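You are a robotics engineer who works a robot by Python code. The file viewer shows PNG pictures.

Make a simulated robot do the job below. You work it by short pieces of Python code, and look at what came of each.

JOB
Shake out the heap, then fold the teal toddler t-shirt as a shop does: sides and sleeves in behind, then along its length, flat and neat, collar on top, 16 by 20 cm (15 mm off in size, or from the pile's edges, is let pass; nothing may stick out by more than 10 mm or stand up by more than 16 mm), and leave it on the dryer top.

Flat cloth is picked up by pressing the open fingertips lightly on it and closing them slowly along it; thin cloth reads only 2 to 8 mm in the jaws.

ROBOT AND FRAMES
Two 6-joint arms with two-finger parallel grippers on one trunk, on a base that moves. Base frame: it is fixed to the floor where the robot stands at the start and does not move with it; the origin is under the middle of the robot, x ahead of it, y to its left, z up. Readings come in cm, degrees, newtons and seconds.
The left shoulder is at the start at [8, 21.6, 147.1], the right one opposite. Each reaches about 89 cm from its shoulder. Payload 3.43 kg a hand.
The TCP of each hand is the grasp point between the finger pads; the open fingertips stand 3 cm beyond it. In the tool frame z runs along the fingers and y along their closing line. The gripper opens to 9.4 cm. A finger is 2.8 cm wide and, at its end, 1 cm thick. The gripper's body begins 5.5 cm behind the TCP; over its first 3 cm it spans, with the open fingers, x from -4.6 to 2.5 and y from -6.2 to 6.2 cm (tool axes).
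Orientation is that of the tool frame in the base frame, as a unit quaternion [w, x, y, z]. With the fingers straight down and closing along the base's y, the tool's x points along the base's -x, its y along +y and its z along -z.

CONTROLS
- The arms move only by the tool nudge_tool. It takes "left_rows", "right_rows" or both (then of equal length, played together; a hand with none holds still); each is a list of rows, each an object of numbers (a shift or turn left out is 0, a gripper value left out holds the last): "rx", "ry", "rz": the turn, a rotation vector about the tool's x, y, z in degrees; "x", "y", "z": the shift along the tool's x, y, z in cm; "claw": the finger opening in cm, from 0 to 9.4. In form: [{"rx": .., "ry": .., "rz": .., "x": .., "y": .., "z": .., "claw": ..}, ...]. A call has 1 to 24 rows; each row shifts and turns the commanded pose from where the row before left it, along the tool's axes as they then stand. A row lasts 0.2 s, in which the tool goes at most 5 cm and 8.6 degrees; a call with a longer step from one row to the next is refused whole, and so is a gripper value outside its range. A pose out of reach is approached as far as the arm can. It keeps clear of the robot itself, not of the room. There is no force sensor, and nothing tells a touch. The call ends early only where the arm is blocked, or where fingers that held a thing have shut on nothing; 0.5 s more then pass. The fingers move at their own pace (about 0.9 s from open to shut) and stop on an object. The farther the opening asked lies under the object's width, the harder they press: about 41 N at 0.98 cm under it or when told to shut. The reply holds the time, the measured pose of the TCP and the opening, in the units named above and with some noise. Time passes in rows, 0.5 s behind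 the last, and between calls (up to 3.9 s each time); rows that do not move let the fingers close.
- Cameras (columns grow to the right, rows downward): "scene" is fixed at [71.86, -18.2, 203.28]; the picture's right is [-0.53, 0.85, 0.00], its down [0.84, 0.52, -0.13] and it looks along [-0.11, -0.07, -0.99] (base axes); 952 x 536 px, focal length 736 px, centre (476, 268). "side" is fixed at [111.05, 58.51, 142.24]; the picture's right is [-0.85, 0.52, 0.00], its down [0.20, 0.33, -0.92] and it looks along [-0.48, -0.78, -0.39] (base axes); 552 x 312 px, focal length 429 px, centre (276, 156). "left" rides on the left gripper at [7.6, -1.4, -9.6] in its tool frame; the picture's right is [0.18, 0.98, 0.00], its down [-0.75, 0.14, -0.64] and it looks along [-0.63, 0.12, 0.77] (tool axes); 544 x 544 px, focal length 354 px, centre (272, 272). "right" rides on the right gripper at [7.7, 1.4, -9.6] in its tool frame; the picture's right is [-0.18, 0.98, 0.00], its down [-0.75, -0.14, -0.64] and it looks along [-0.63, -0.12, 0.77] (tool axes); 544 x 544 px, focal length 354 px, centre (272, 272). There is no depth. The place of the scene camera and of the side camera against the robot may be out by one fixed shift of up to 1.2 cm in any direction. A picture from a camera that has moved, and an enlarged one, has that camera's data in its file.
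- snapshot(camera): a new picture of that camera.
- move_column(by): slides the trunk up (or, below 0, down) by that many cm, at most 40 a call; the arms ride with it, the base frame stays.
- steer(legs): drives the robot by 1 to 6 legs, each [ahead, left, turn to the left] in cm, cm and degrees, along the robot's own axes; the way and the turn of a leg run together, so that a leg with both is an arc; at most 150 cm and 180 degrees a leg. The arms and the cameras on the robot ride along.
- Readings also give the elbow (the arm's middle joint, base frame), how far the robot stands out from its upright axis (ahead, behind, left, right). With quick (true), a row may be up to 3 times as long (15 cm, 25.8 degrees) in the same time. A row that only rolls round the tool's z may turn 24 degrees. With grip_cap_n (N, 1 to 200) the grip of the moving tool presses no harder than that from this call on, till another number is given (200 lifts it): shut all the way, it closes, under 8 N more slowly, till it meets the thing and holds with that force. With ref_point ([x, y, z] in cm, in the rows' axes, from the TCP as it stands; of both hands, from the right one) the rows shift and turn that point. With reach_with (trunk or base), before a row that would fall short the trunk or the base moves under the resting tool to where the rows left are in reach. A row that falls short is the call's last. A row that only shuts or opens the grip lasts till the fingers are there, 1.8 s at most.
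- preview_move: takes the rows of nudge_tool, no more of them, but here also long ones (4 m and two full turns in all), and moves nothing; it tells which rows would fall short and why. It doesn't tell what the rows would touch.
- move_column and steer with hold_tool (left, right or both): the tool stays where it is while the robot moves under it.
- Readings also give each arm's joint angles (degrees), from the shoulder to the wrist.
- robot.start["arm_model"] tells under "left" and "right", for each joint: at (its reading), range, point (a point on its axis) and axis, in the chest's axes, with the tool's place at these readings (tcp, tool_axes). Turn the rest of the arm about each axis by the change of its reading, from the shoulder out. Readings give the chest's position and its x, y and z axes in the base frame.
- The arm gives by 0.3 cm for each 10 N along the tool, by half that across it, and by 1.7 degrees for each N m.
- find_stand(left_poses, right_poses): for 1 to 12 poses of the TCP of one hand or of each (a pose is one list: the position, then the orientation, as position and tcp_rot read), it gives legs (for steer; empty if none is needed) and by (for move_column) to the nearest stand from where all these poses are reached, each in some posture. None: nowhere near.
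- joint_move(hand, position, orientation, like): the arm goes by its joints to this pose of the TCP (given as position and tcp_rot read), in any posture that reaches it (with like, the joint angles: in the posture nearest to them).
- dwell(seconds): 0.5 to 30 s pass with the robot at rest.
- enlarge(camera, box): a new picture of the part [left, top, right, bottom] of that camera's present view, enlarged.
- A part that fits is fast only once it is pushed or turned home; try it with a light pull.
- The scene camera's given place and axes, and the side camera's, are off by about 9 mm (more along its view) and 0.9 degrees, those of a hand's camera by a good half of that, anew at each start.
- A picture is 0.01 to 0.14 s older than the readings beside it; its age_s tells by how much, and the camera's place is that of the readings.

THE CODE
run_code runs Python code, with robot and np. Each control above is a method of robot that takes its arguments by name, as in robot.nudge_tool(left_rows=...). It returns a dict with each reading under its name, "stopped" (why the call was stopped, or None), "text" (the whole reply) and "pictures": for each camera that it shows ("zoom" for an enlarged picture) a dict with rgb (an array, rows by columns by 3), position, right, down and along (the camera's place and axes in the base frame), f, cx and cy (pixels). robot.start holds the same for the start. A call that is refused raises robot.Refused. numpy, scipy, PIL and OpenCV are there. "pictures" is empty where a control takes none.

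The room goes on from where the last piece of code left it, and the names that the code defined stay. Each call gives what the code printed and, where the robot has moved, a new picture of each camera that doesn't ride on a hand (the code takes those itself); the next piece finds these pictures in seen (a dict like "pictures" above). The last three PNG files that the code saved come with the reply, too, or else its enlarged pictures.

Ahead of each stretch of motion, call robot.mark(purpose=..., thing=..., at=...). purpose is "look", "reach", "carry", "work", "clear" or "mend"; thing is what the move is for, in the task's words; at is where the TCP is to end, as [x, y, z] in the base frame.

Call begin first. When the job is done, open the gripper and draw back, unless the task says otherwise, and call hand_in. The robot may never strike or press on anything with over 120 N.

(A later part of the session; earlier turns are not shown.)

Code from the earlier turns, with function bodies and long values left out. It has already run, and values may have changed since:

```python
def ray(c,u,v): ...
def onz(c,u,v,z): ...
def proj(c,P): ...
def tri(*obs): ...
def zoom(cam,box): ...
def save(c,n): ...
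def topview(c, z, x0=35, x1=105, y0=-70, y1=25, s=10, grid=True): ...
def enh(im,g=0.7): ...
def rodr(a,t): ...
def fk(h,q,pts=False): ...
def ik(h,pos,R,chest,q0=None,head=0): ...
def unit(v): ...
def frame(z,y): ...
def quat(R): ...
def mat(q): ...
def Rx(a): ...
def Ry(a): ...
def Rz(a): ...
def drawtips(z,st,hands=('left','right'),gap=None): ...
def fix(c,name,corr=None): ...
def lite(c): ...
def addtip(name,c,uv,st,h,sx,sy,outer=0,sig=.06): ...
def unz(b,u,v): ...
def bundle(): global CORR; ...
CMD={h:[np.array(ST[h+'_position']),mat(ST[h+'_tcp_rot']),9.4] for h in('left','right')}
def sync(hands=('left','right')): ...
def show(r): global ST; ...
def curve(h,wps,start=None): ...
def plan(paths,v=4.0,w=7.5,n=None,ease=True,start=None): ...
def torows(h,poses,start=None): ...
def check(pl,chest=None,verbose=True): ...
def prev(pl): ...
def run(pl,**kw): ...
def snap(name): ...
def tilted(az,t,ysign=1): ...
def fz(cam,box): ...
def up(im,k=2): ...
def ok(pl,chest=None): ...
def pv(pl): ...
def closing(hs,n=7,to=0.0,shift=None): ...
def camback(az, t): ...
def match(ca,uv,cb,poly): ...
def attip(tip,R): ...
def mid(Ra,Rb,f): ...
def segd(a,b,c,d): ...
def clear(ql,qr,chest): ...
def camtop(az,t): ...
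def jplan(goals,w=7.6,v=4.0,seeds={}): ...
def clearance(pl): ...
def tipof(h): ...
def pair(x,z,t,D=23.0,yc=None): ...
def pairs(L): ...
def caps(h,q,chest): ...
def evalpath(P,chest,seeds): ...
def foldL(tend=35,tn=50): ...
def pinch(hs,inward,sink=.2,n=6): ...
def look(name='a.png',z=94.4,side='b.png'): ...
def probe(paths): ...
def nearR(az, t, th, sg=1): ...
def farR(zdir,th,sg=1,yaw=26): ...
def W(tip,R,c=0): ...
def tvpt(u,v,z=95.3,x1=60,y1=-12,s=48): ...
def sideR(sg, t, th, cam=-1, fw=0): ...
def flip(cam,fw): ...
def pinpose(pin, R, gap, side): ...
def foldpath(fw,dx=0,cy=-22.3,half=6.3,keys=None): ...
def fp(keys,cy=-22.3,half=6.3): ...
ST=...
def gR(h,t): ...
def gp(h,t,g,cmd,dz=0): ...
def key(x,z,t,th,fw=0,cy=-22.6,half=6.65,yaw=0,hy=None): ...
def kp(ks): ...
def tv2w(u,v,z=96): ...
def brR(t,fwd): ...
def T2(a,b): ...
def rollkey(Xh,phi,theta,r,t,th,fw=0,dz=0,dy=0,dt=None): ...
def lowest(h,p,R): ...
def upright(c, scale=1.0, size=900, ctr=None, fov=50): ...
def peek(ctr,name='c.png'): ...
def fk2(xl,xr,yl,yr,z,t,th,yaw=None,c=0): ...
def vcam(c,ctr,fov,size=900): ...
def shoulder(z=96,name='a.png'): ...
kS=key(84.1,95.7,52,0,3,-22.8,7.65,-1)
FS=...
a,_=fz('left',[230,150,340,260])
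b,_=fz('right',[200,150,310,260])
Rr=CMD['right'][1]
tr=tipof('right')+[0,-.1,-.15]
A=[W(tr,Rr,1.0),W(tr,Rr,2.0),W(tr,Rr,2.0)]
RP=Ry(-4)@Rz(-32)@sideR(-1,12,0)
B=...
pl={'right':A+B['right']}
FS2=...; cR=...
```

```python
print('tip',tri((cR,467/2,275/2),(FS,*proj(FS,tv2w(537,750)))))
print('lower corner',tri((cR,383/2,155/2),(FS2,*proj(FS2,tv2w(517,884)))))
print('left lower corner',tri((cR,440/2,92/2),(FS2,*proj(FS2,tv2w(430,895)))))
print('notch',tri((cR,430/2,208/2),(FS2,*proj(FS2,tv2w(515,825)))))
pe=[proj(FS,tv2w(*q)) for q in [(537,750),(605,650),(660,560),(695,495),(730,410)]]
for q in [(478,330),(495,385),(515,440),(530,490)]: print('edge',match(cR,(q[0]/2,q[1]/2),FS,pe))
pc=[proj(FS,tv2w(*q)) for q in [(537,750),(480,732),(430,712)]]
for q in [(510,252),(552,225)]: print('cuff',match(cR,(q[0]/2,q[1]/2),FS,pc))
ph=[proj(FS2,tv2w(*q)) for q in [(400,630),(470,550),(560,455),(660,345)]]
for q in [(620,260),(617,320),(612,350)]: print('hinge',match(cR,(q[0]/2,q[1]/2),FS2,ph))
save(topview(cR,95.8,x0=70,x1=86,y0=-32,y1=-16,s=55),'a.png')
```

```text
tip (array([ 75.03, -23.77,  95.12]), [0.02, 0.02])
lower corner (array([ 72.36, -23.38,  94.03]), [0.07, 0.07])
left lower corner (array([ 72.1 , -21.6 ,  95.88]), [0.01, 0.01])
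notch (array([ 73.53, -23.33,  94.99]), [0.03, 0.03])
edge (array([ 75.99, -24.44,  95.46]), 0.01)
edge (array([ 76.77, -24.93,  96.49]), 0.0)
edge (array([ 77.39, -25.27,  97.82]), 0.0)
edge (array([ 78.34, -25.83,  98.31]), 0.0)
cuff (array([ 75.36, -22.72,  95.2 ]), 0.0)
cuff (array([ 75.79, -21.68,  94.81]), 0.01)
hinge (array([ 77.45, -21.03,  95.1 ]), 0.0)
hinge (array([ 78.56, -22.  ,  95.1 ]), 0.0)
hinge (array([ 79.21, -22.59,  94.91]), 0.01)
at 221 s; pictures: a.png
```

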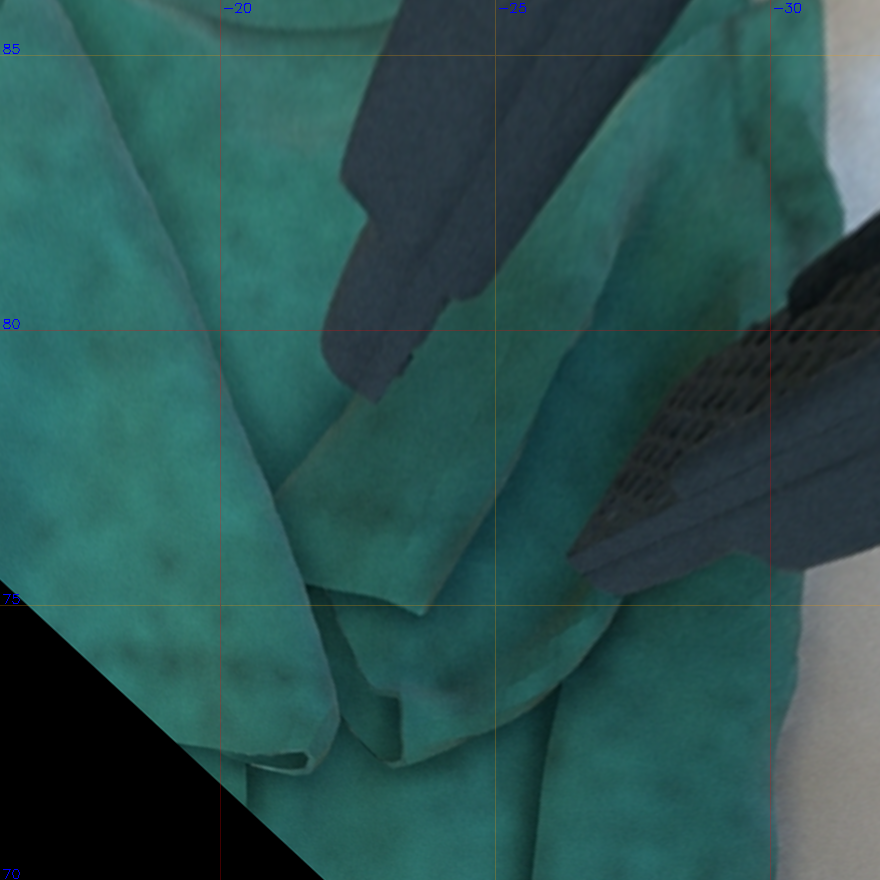

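```python
def pinchrows(pin,Rf,inward,g0=3.0,ts=(5,5,6,7,9,11,11),dz=0):
    # Rf(t): orientation for tilt t; inward: horizontal direction from the outer to the pinning finger
    def P(t,g,cmd,dz=0):
        R=Rf(t);side=1 if R[:,1]@np.array(inward)>0 else -1
        p,R,_=pinpose(np.array(pin)+[0,0,dz],R,g,side);return (p,R,cmd)
    L=[P(ts[0],g0,g0,2.0),P(ts[0],g0,g0,.6),P(ts[0],g0,g0,0)]
    gs=np.linspace(g0,0,6)[1:].tolist()+[0,0];prev=g0
    for t,cmd in zip(ts,gs):
        L.append(P(t,max(.4,.8*prev+.2*cmd),cmd,dz));prev=cmd
    return L
Rf=lambda t:Rz(-32)@sideR(-1,t,0)
L=pinchrows([77.25,-23.15,95.05],Rf,[.53,.85,0],ts=(4,4,5,6,7,8,8))
pl={'right':L}
if ok(pl) and probe(pl)=='ok':
    robot.mark(purpose='mend',thing='right sleeve of the t-shirt',at=[float(v) for v in pl['right'][-1][0]])
    r=run(pl)
    cR=snap('right')[0];save(up(enh(cR['rgb'],.7))[:700],'c.png')
```

```text
right 10 rows; short: [] q end [ -18.   41.   69.    5. -104.   51.] max dq 14
Traceback (most recent call last):
  File "code135", line 16, in <module>
    r=run(pl)
  File "code8", line 69, in run
    r=robot.nudge_tool(**{h+'_rows':torows(h,pl[h][i:i+sz]) for h in pl},**kw)
Refused: row 1 steps farther than a row can; nothing moved
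at 221 s; pictures: scene, side
```

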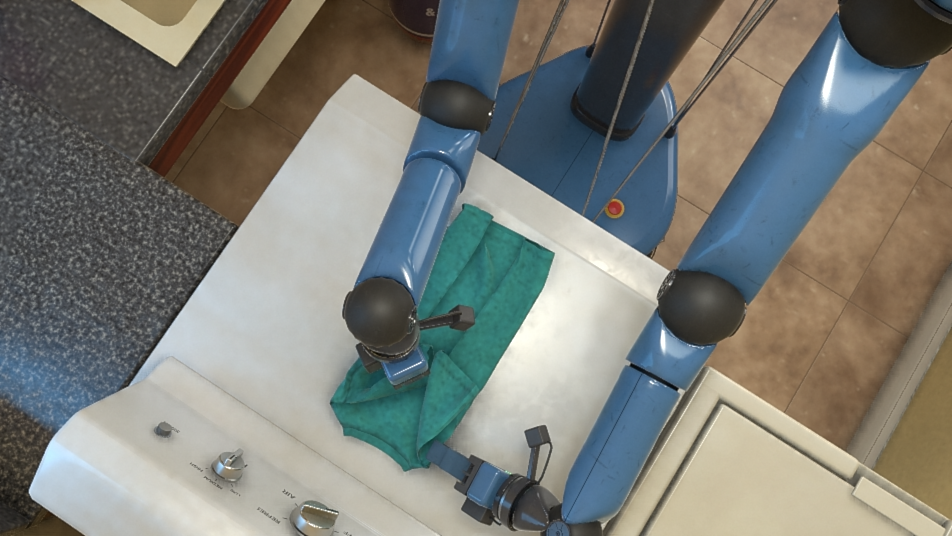

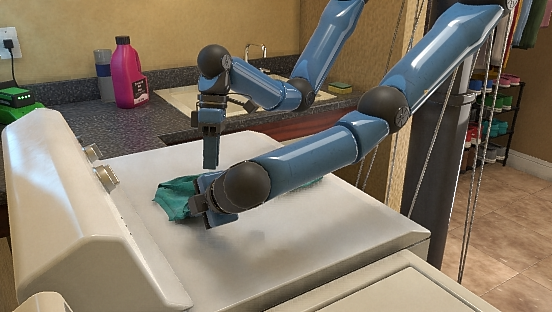

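```python
def lead(h,L,v=2,w=6): return plan({h:[L[0]]},v=v,w=w,ease=False)[h]+L[1:]
pl={'right':lead('right',L)}
if ok(pl) and probe(pl)=='ok':
    robot.mark(purpose='mend',thing='right sleeve of the t-shirt',at=[float(v) for v in pl['right'][-1][0]])
    r=run(pl)
    cR=snap('right')[0];save(up(enh(cR['rgb'],.7))[:700],'c.png')
```

```text
right 11 rows; short: [] q end [ -18.   41.   69.    5. -104.   51.] max dq 8
t 223.4 stopped None chest [12.56, -22.08, 135.86]
  left [ 84.07 -12.68  97.68] gap 0.23 err [0.13 0.03 0.26] [-0.2 -0.3  0.3] q [4.2, 51.0, 0.0, 33.8, 55.5, -85.2, -7.5]
  right [ 76.98 -23.69  97.98] gap 0.23 err [ 0.06 -0.02 -0.01] [-0.1  0.2  0. ] q [-17.8, 41.1, 0.0, 68.8, 5.2, -103.9, 51.3]
at 223 s; pictures: scene, side, c.png
```

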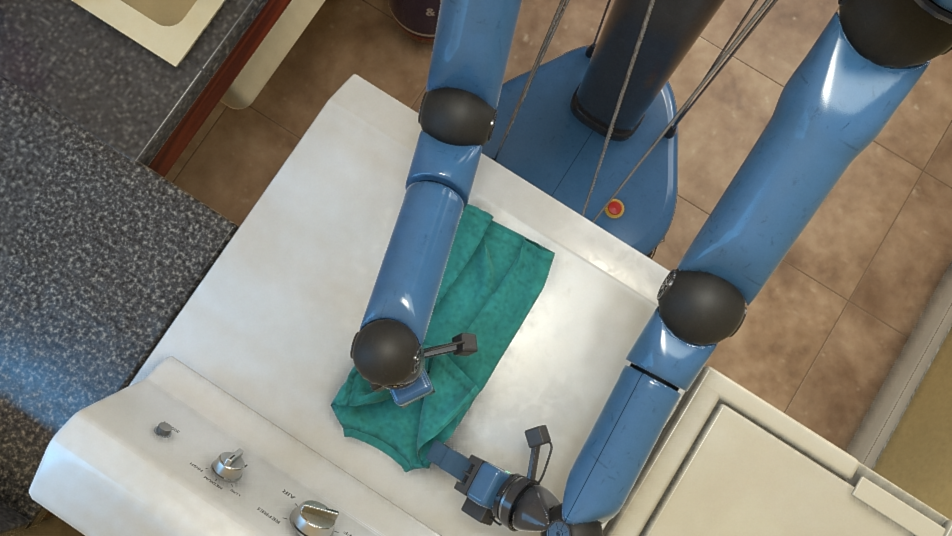

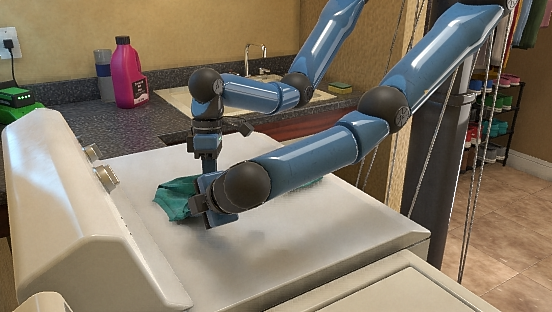

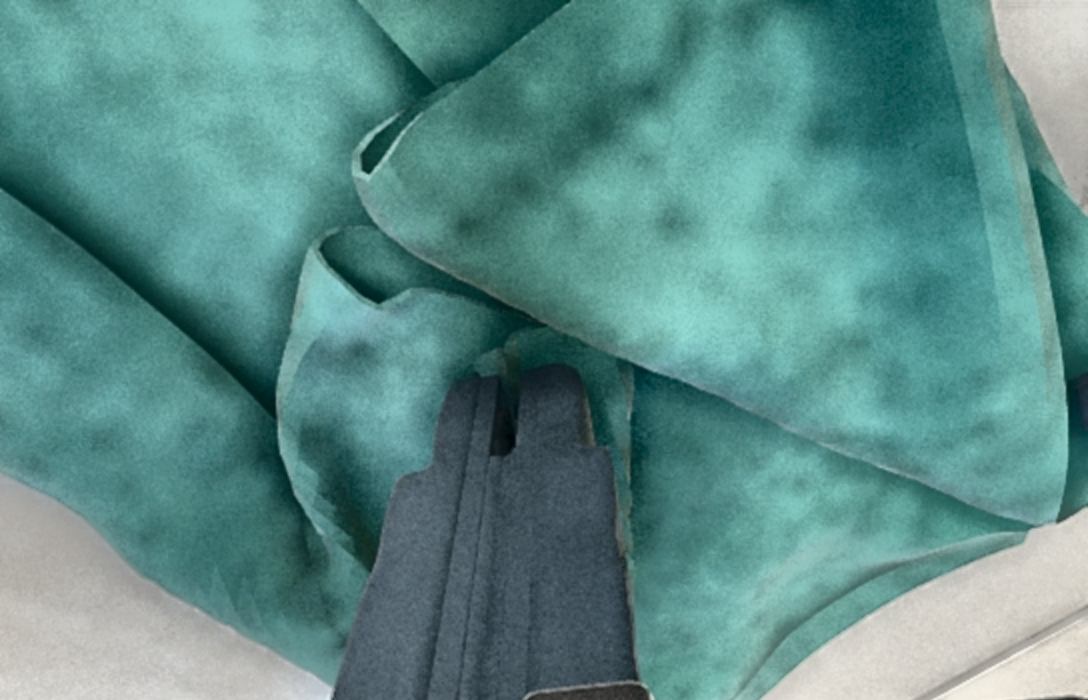

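```python
RO=Rz(12)@sideR(-1,20,0);R_=CMD['right'][1]
pl=plan({'right':[W([76.9,-24.8,97.8],mid(R_,RO,.15),0),W([76,-29.5,99],mid(R_,RO,.55),0),W([74.8,-33,97],mid(R_,RO,.9),0),W([74.4,-33.8,95.4],RO,0)]},v=2.5,w=7.5)
if ok(pl) and probe(pl)=='ok':
    robot.mark(purpose='mend',thing='right sleeve of the t-shirt, turned out of the way',at=[float(v) for v in pl['right'][-1][0]])
    r=run(pl)
    cR=snap('right')[0];save(up(enh(cR['rgb'],.7))[:700],'c.png');FS=shoulder()
```

```text
right 8 rows; short: [] q end [  -2.   37.   75.   22. -114.   -1.] max dq 8
t 225.6 stopped None chest [12.56, -22.05, 135.86]
  left [ 84.07 -12.66  97.68] gap 0.23 err [0.13 0.05 0.26] [-0.2 -0.3  0.3] q [4.2, 51.0, 0.0, 33.8, 55.5, -85.2, -7.5]
  right [ 74.59 -34.81  98.27] gap 0.23 err [-0.02 -0.01  0.05] [-0.3  0.2 -0.2] q [-2.1, 37.0, 0.0, 75.0, 21.3, -114.2, -1.2]
at 226 s; pictures: scene, side, c.png, a.png
```

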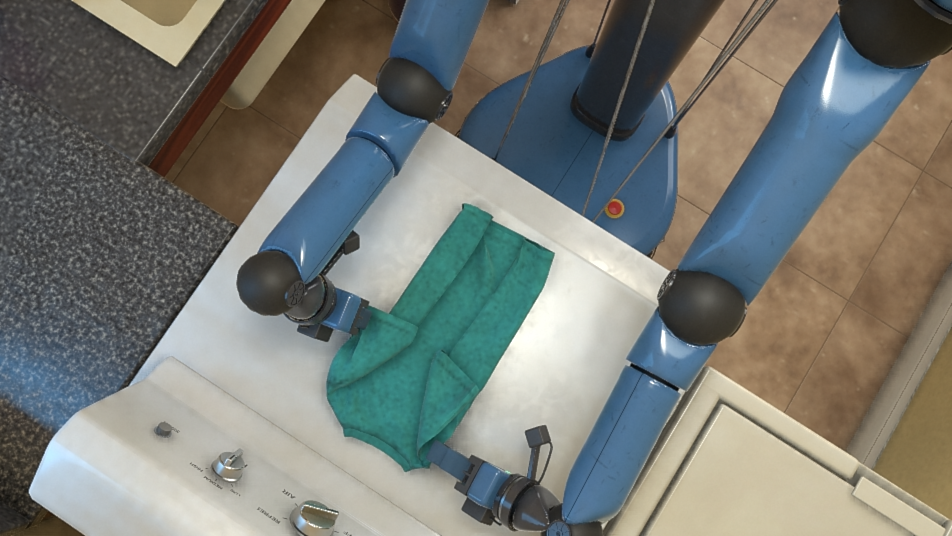

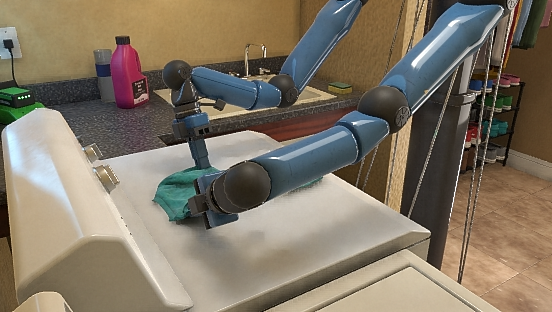

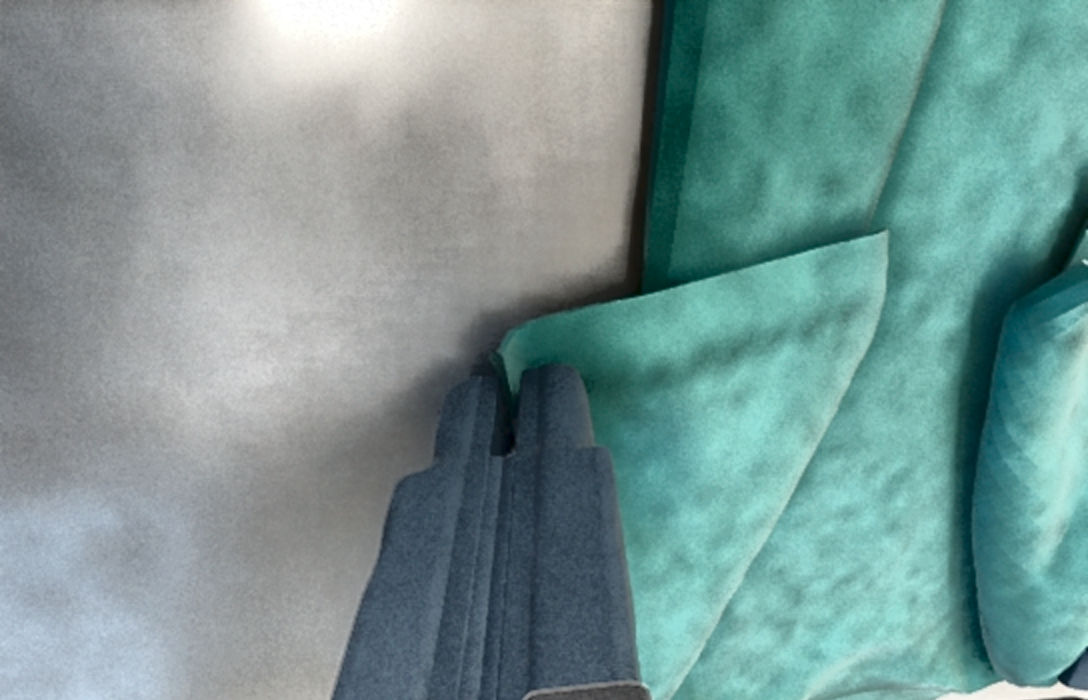

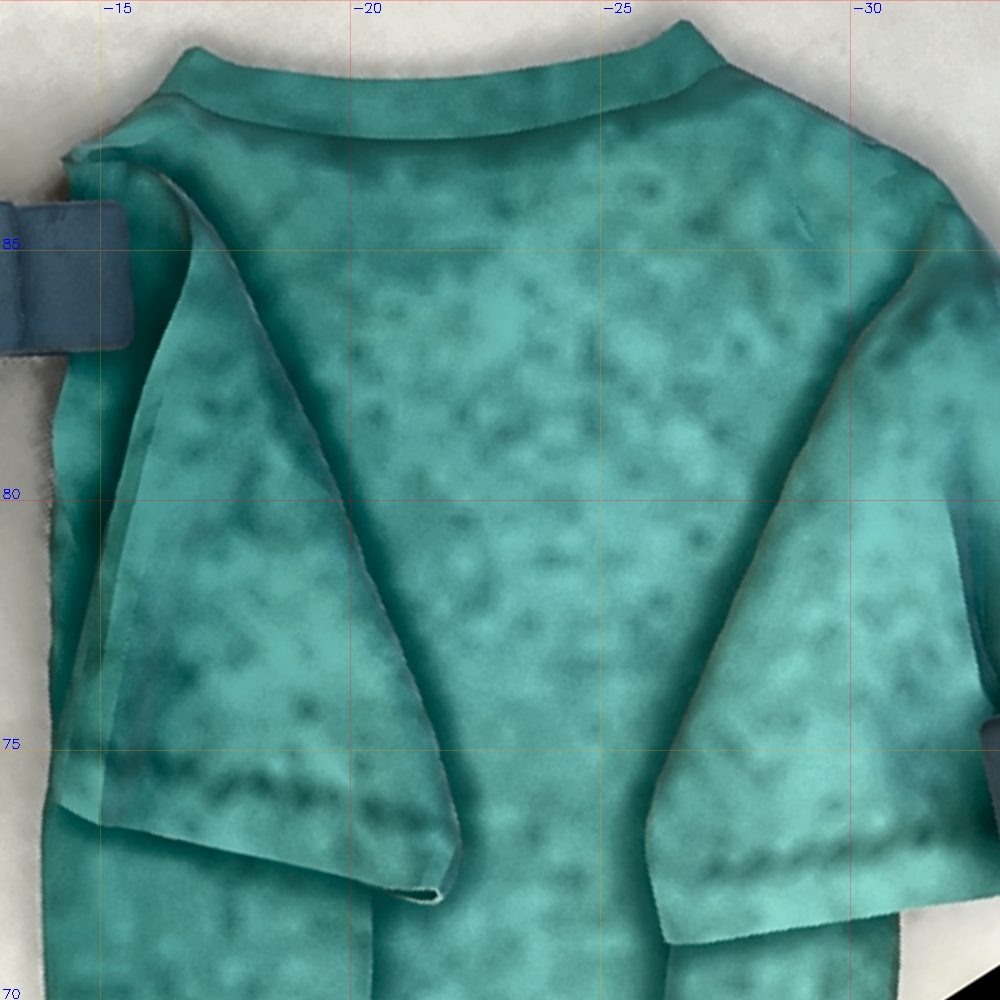

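```python
RB2=Ry(-14)@Rz(22)@sideR(-1,22,0);tr=tipof('right')
A=[W(tr+[0,0,-.3],RO,1.2),W(tr+[0,0,-.3],RO,2.4),W(tr+[0,0,-.3],RO,2.4)]
B=plan({'right':[W(tr+[.1,-.5,2.6],Ry(-4)@RO,2.4),W([74.3,-27,100.5],mid(RO,RB2,.7),1.2),W([74.3,-17,100.3],RB2,.4),W([74.3,-11.7,98.6],RB2,.4)]},v=4,w=7.5,start={'right':A[-1]})
pl={'right':A+B['right']};print(clearance(pl))
if ok(pl) and probe(pl)=='ok' and min(clearance(pl))>2:
    robot.mark(purpose='mend',thing='left sleeve of the t-shirt',at=[float(v) for v in pl['right'][-1][0]])
    r=run(pl)
    cR=snap('right')[0];save(up(enh(cR['rgb'],.7))[:760],'c.png')
    pe=[proj(FS,tv2w(*q)) for q in [(60,802),(80,660),(110,520),(145,380),(185,270)]]
    cL=snap('left')[0];save(up(enh(cL['rgb'],.7))[:600],'b.png')
```

```text
[18.1, 18.1, 18.1, 18.5, 17.2, 13.9, 11.2, 8.9, 7.3, 5.7, 4.4]
right 11 rows; short: [(3, 0.2), (4, 0.6), (5, 0.1)] q end [ -25.   41.   74.   16. -100.    5.] max dq 5
at 226 s; pictures: none, as the robot has not moved
```

```python
A=[W(tr+[0,0,-.3],Ry(-2)@RO,1.2),W(tr+[0,0,-.3],Ry(-4)@RO,2.4),W(tr+[0,0,-.3],Ry(-5)@RO,2.4)]
B=plan({'right':[W(tr+[0,-.5,2.6],Ry(-11)@RO,2.4),W([74.3,-27,100.3],mid(RO,RB2,.95),1.2),W([74.3,-17,100.3],RB2,.4),W([74.3,-11.7,98.6],RB2,.4)]},v=4,w=7.5,start={'right':A[-1]})
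pl={'right':A+B['right']};print(clearance(pl))
if ok(pl) and probe(pl)=='ok' and min(clearance(pl))>2:
    robot.mark(purpose='mend',thing='left sleeve of the t-shirt',at=[float(v) for v in pl['right'][-1][0]])
    r=run(pl)
    cR=snap('right')[0];save(up(enh(cR['rgb'],.7))[:760],'c.png')
    cL=snap('left')[0];save(up(enh(cL['rgb'],.7))[:600],'b.png')
```

```text
[18.1, 18.1, 18.1, 18.6, 17.6, 14.1, 11.2, 8.9, 7.4, 5.7, 4.4]
right 11 rows; short: [] q end [ -25.   41.   74.   16. -100.    5.] max dq 6
t 228.4 stopped None chest [12.56, -22.1, 135.86]
  left [ 84.07 -12.7   97.68] gap 0.23 err [0.13 0.01 0.26] [-0.2 -0.3  0.3] q [4.2, 51.0, 0.0, 33.8, 55.5, -85.2, -7.5]
  right [ 74.06 -12.84 101.4 ] gap 0.31 err [ 0.02 -0.1  -0.  ] [-0.2  0.2 -0.1] q [-24.6, 40.8, 0.0, 73.5, 16.4, -100.6, 5.2]
at 228 s; pictures: scene, side, c.png, b.png
```

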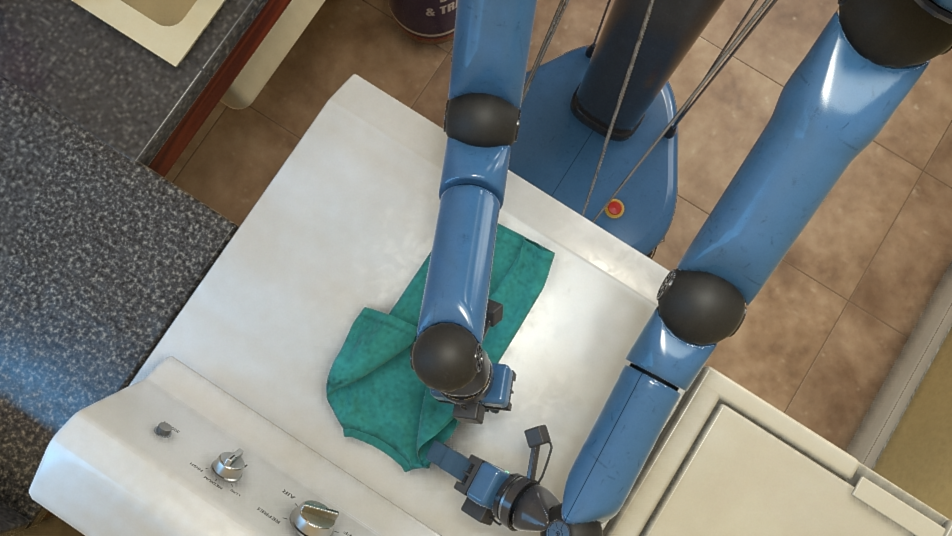

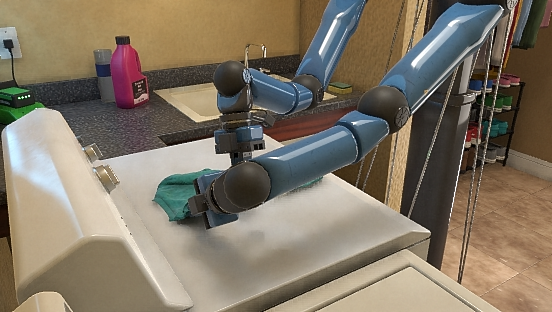

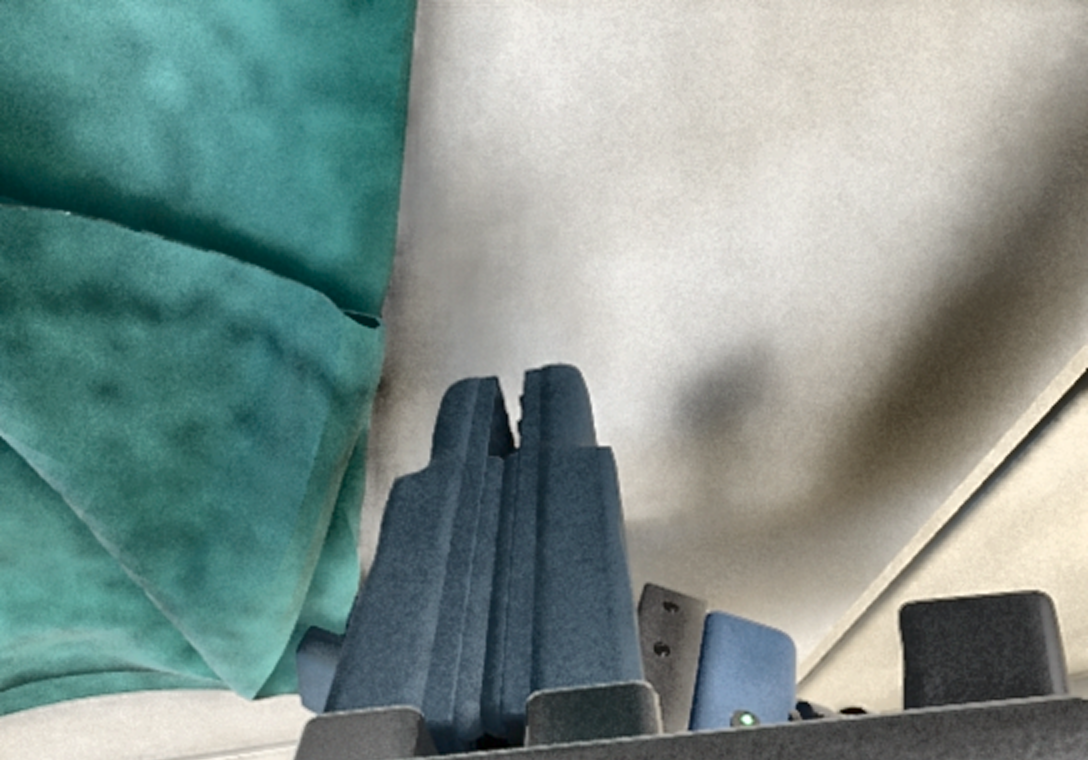

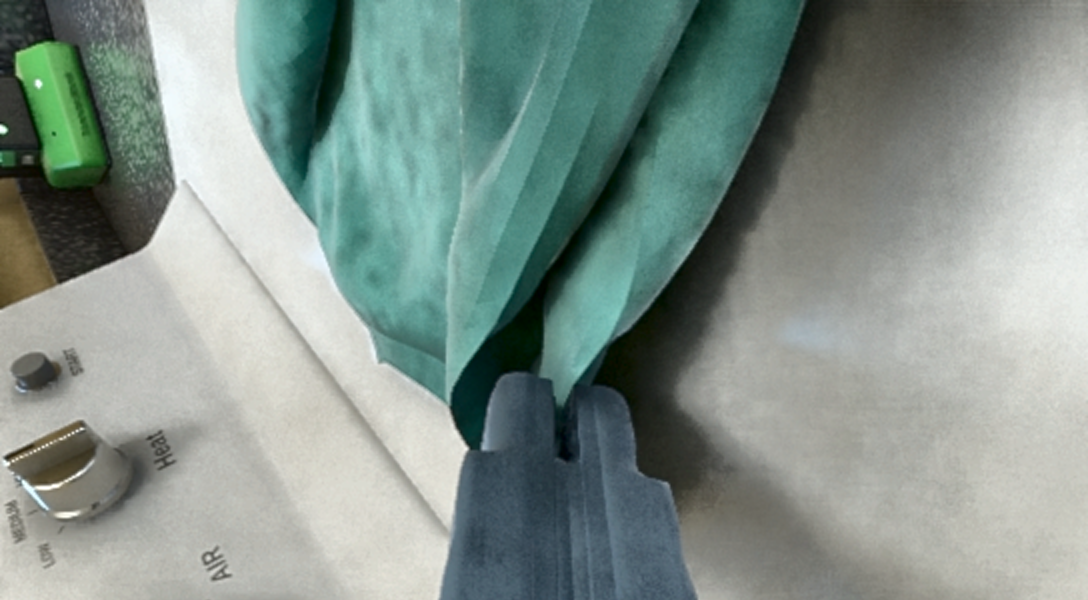

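```python
print('tip',tri((cR,380/2,323/2),(FS,*proj(FS,tv2w(58,802)))))
print('tip2',tri((cR,335/2,303/2),(FS,*proj(FS,tv2w(100,824)))))
pe=[proj(FS,tv2w(*q)) for q in [(60,802),(80,660),(110,520),(145,380),(185,270)]]
for q in [(690,5),(640,125),(590,210),(545,285)]: print('edge',match(cL,(q[0]/2,q[1]/2),FS,pe))
pf=[proj(FS,tv2w(*q)) for q in [(45,850),(52,700),(52,500),(62,390)]]
for q in [(803,5),(745,150),(690,260)]: print('fold',match(cL,(q[0]/2,q[1]/2),FS,pf))
R=RB2;print([round(((R@np.array([x,y,0]))[2]),2) for x in(-1.4,1.4) for y in(-1,1)])
```

```text
tip (array([ 73.96, -14.09,  95.38]), [0.05, 0.05])
tip2 (array([ 73.53, -14.98,  95.48]), [0.01, 0.01])
edge (array([ 77.12, -14.66,  95.82]), 0.02)
edge (array([ 78.57, -14.96,  95.88]), 0.02)
edge (array([ 79.87, -15.28,  96.19]), 0.0)
edge (array([ 81.2 , -15.62,  96.53]), 0.01)
fold (array([ 76.91, -13.99,  94.53]), 0.01)
fold (array([ 78.59, -13.99,  94.69]), 0.02)
fold (array([ 80.17, -14.01,  95.08]), 0.02)
[np.float64(0.03), np.float64(0.59), np.float64(-0.59), np.float64(-0.03)]
at 228 s; pictures: none, as the robot has not moved
```

```python
wps=[W([74.5,-11.9,96.2],RB2,.4),W([75.3,-13.8,95.7],RB2,.4),W([77.5,-19.5,95.95],RB2,.4),W([79,-23.3,95.6],RB2,.4),W([80.1,-26.2,95.55],RB2,.4),W([80.2,-27.6,98.8],RB2,.4)]
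pl=plan({'right':wps},v=2.0,w=7)
print(clearance(pl))
if ok(pl) and probe(pl)=='ok' and min(clearance(pl))>2:
    robot.mark(purpose='mend',thing='left sleeve of the t-shirt, brushed flat',at=[float(v) for v in pl['right'][-1][0]])
    r=run(pl)
    cR=snap('right')[0];cL=snap('left')[0];save(np.hstack([enh(cL['rgb'],.7),enh(cR['rgb'],.7)]),'c.png')
    FS=shoulder()
```

```text
[3.8, 3.5, 4.8, 4.4, 4.4, 4.8, 5.6, 6.6, 8.1, 9.2, 10.1, 10.5]
right 12 rows; short: [] q end [  -8.   43.   70.   20. -104.  -10.] max dq 3
t 231.3 stopped None chest [12.58, -22.06, 135.86]
  left [ 84.08 -12.67  97.67] gap 0.23 err [0.14 0.04 0.25] [-0.2 -0.3  0.3] q [4.2, 51.0, 0.0, 33.8, 55.5, -85.2, -7.5]
  right [ 79.93 -28.7  101.69] gap 0.31 err [-0.01 -0.06  0.09] [-0.2  0.2 -0.1] q [-7.8, 43.1, 0.0, 69.9, 19.9, -104.1, -10.3]
at 231 s; pictures: scene, side, c.png, a.png
```

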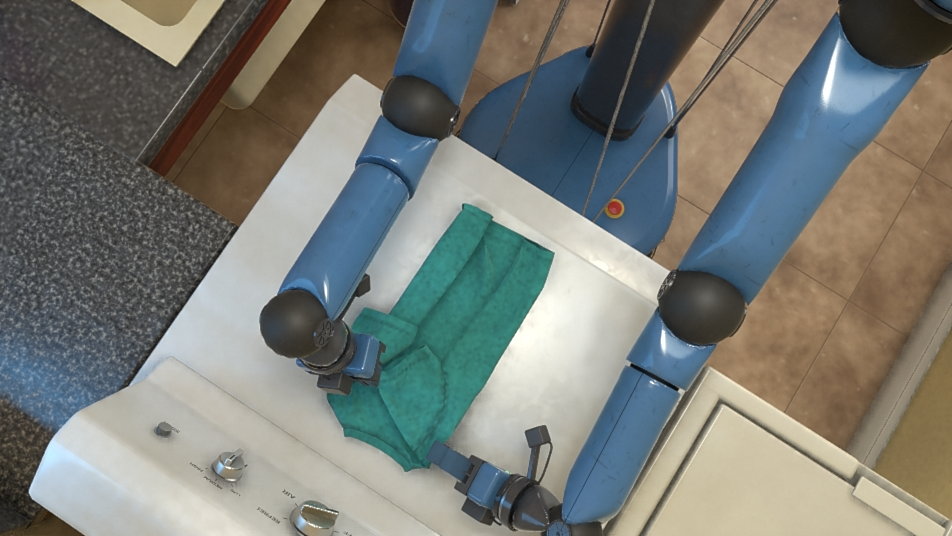

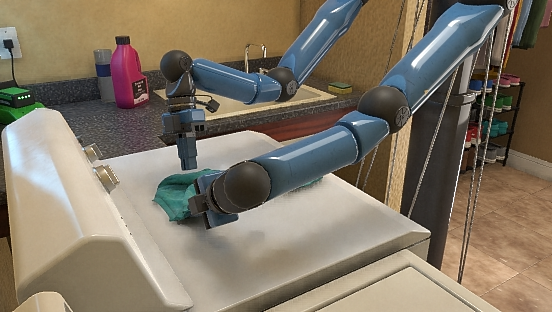

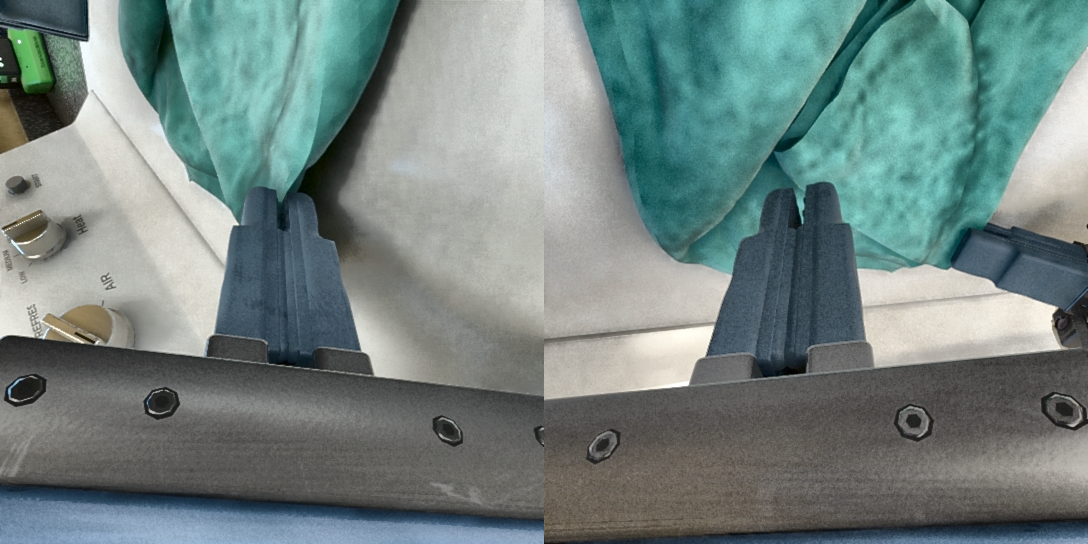

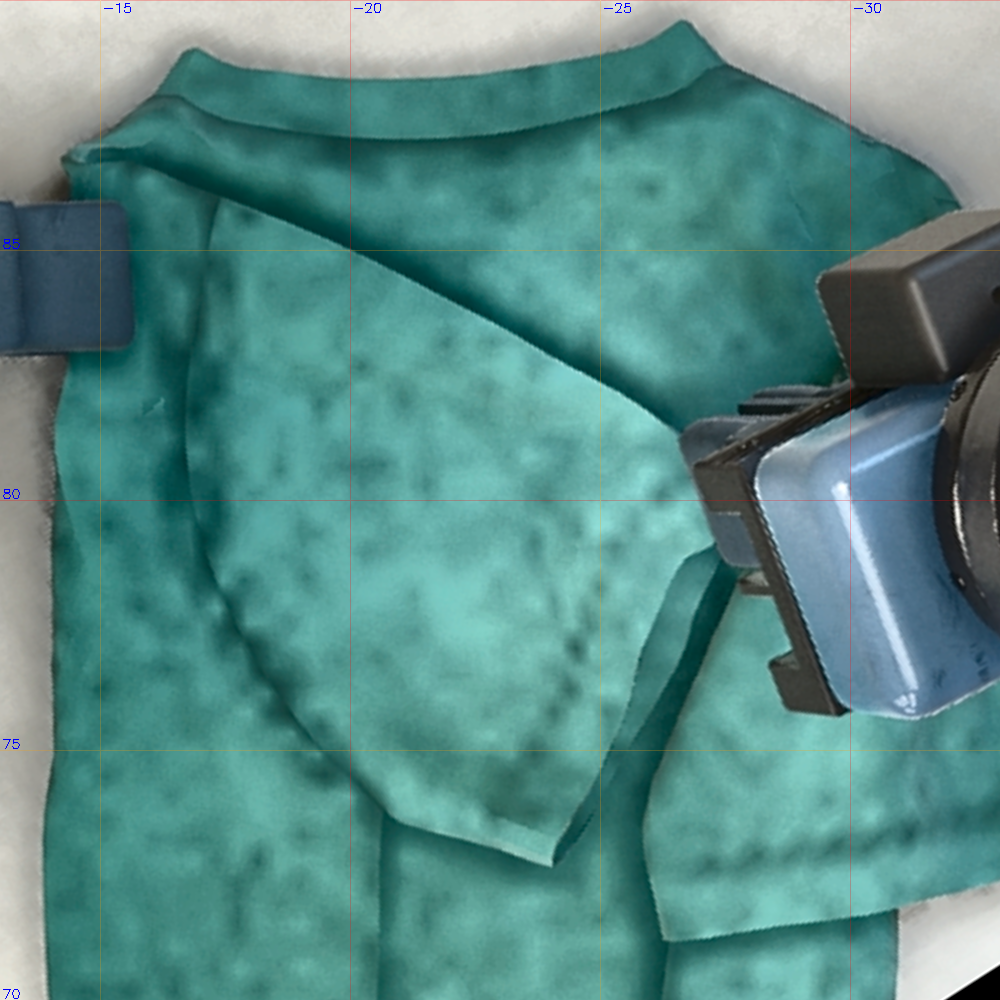

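```python
Rf=lambda t:Ry(-3)@Rz(14)@sideR(-1,t,0)
RH=Ry(-9)@Rf(8)
pl=plan({'right':[W([77.3,-31.5,99.2],mid(RB2,RH,.6),2),W([74.4,-34.0,98.0],RH,3.0)]},v=3,w=7)
if ok(pl) and probe(pl)=='ok':
    robot.mark(purpose='reach',thing='right sleeve of the t-shirt',at=[float(v) for v in pl['right'][-1][0]])
    r=run(pl)
    cR=snap('right')[0];save(up(enh(cR['rgb'],.7))[:760],'c.png')
    save(topview(cR,94.7,x0=68,x1=84,y0=-40,y1=-24,s=50),'b.png')
    f1,s1=fz('scene',[250,150,630,510]);save(topview(f1,94.6,x0=65,x1=93,y0=-42,y1=-11,s=32),'a.png')
```

```text
right 4 rows; short: [] q end [  -7.   31.   93.    7. -112.   -4.] max dq 8
t 232.5 stopped None chest [12.57, -22.06, 135.86]
  left [ 84.08 -12.66  97.68] gap 0.23 err [0.14 0.05 0.26] [-0.2 -0.3  0.3] q [4.2, 51.0, 0.0, 33.8, 55.5, -85.2, -7.5]
  right [ 73.85 -34.46 101.03] gap 2.96 err [-0.03 -0.05  0.1 ] [-0.1 -0.  -0.1] q [-7.4, 30.7, 0.0, 92.9, 6.7, -112.5, -4.1]
at 232 s; pictures: scene, side, c.png, b.png, a.png
```

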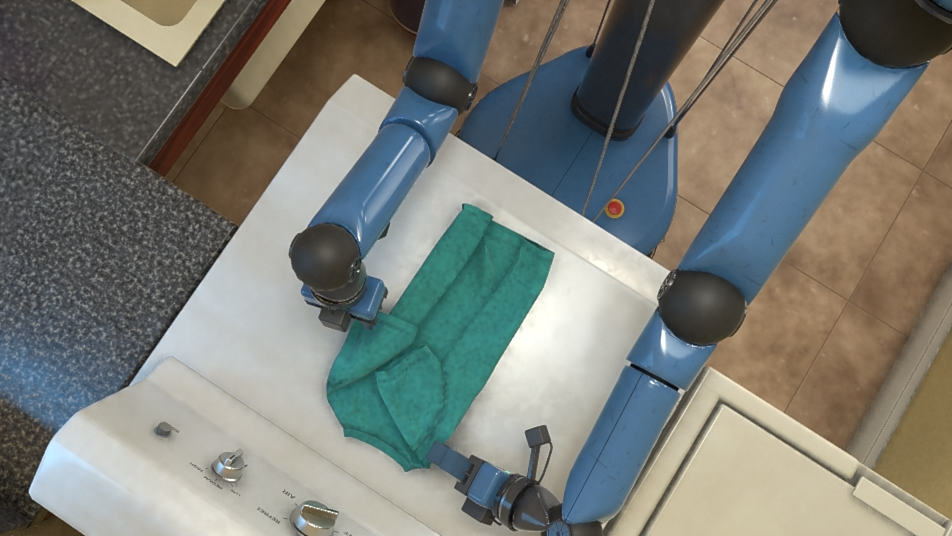

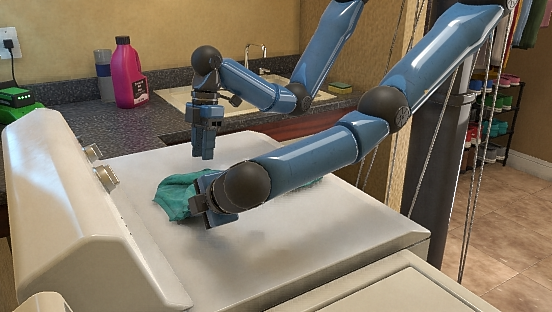

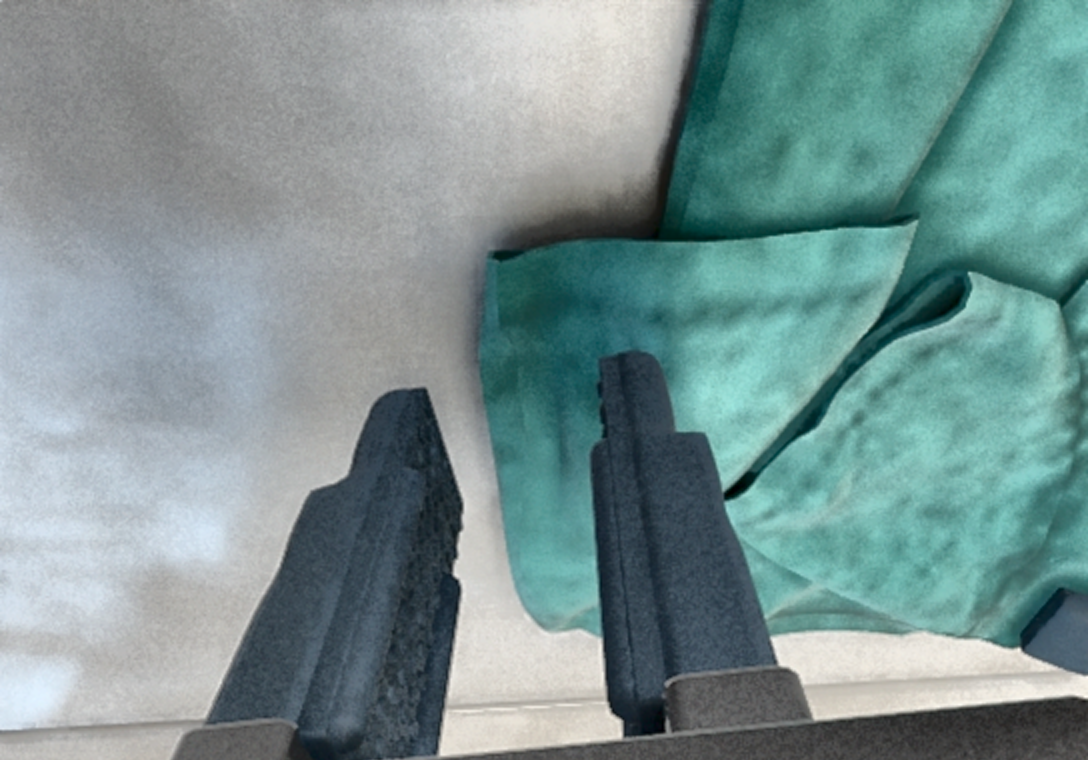

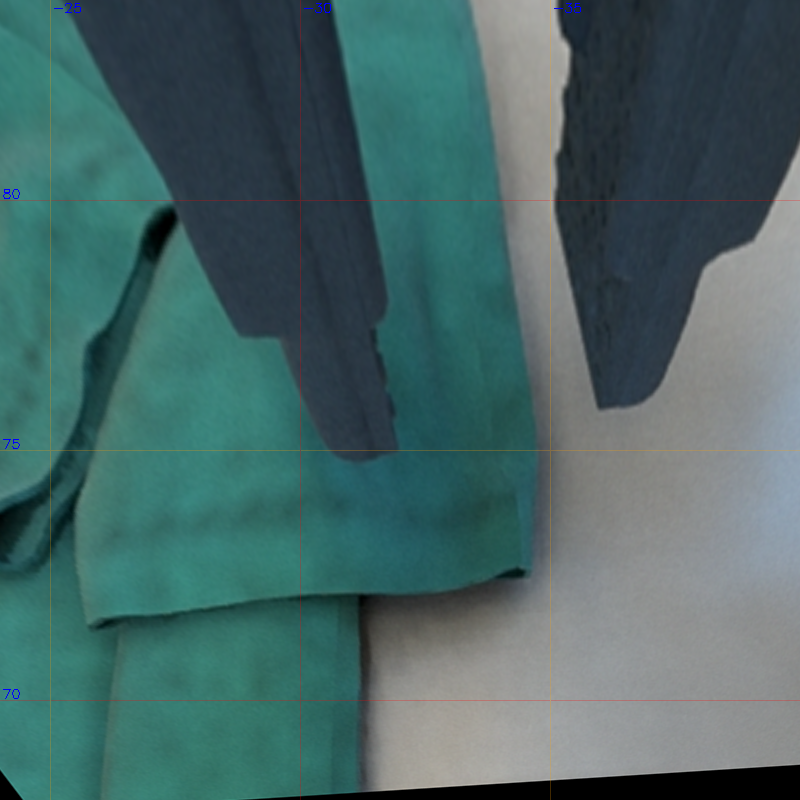

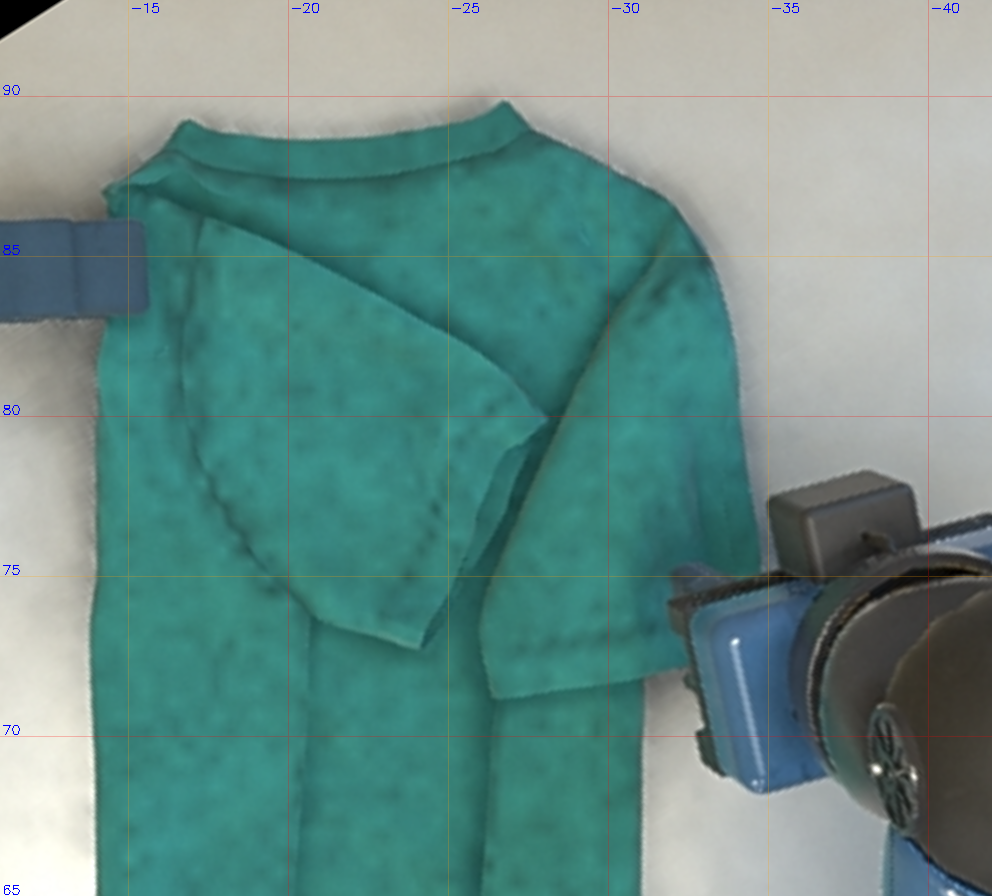

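```python
Rf=lambda t:Ry(-7)@Rz(4)@sideR(-1,t,0)
L=lead('right',pinchrows([74.3,-33.1,94.3],Rf,[0,1,0],ts=(5,5,6,7,9,11,11)))
R_=L[-1][1];RE=Rz(-52)@sideR(-1,14,0)
B=plan({'right':[W([74.7,-32.8,97.3],Ry(-4)@R_,0),W([76,-29.7,101],Ry(-4)@mid(R_,RE,.35),0),W([77.5,-25,100.3],mid(R_,RE,.7),0),W([78.6,-20.3,97.0],RE,0)]},v=2.5,w=7.5,start={'right':L[-1]})
pl={'right':L+B['right']};print(clearance(pl))
if ok(pl) and probe(pl)=='ok' and min(clearance(pl))>2:
    robot.mark(purpose='reach',thing='right sleeve of the t-shirt',at=[float(v) for v in L[-1][0]])
    r=run({'right':L})
    if ST['right_finger_gap']>.12:
        robot.mark(purpose='work',thing='right sleeve of the t-shirt, folded in behind',at=[float(v) for v in pl['right'][-1][0]])
        r=run(B)
    cR=snap('right')[0];cL=snap('left')[0];save(np.hstack([enh(cL['rgb'],.7),enh(cR['rgb'],.7)]),'c.png')
    FS=shoulder(95)
```

```text
[18.2, 17.4, 16.8, 16.6, 16.5, 16.3, 16.3, 16.2, 16.3, 16.6, 16.6, 17.3, 16.9, 16.1, 14.9, 13.5, 11.7, 9.8, 7.8, 5.5, 4.5]
right 21 rows; short: [] q end [ -20.   41.   72.    4. -100.   74.] max dq 9
t 235.2 stopped None chest [12.57, -22.08, 135.86]
  left [ 84.08 -12.68  97.68] gap 0.23 err [0.14 0.03 0.26] [-0.2 -0.3  0.3] q [4.2, 51.0, 0.0, 33.8, 55.5, -85.2, -7.5]
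  right [ 74.   -33.94  97.24] gap 0.23 err [ 0.   -0.07  0.05] [-0.3  0.3 -0.3] q [-6.6, 30.5, 0.0, 85.9, 10.5, -108.9, 6.2]
t 237.7 stopped None chest [12.57, -22.06, 135.86]
  left [ 84.08 -12.67  97.67] gap 0.23 err [0.14 0.04 0.25] [-0.2 -0.3  0.3] q [4.2, 51.0, 0.0, 33.8, 55.5, -85.2, -7.5]
  right [ 78.01 -20.74  99.9 ] gap 0.23 err [-0.02  0.01 -0.01] [-0.2 -0.   0.2] q [-20.4, 40.7, 0.0, 72.3, 4.2, -99.7, 73.3]
at 238 s; pictures: scene, side, c.png, a.png
```

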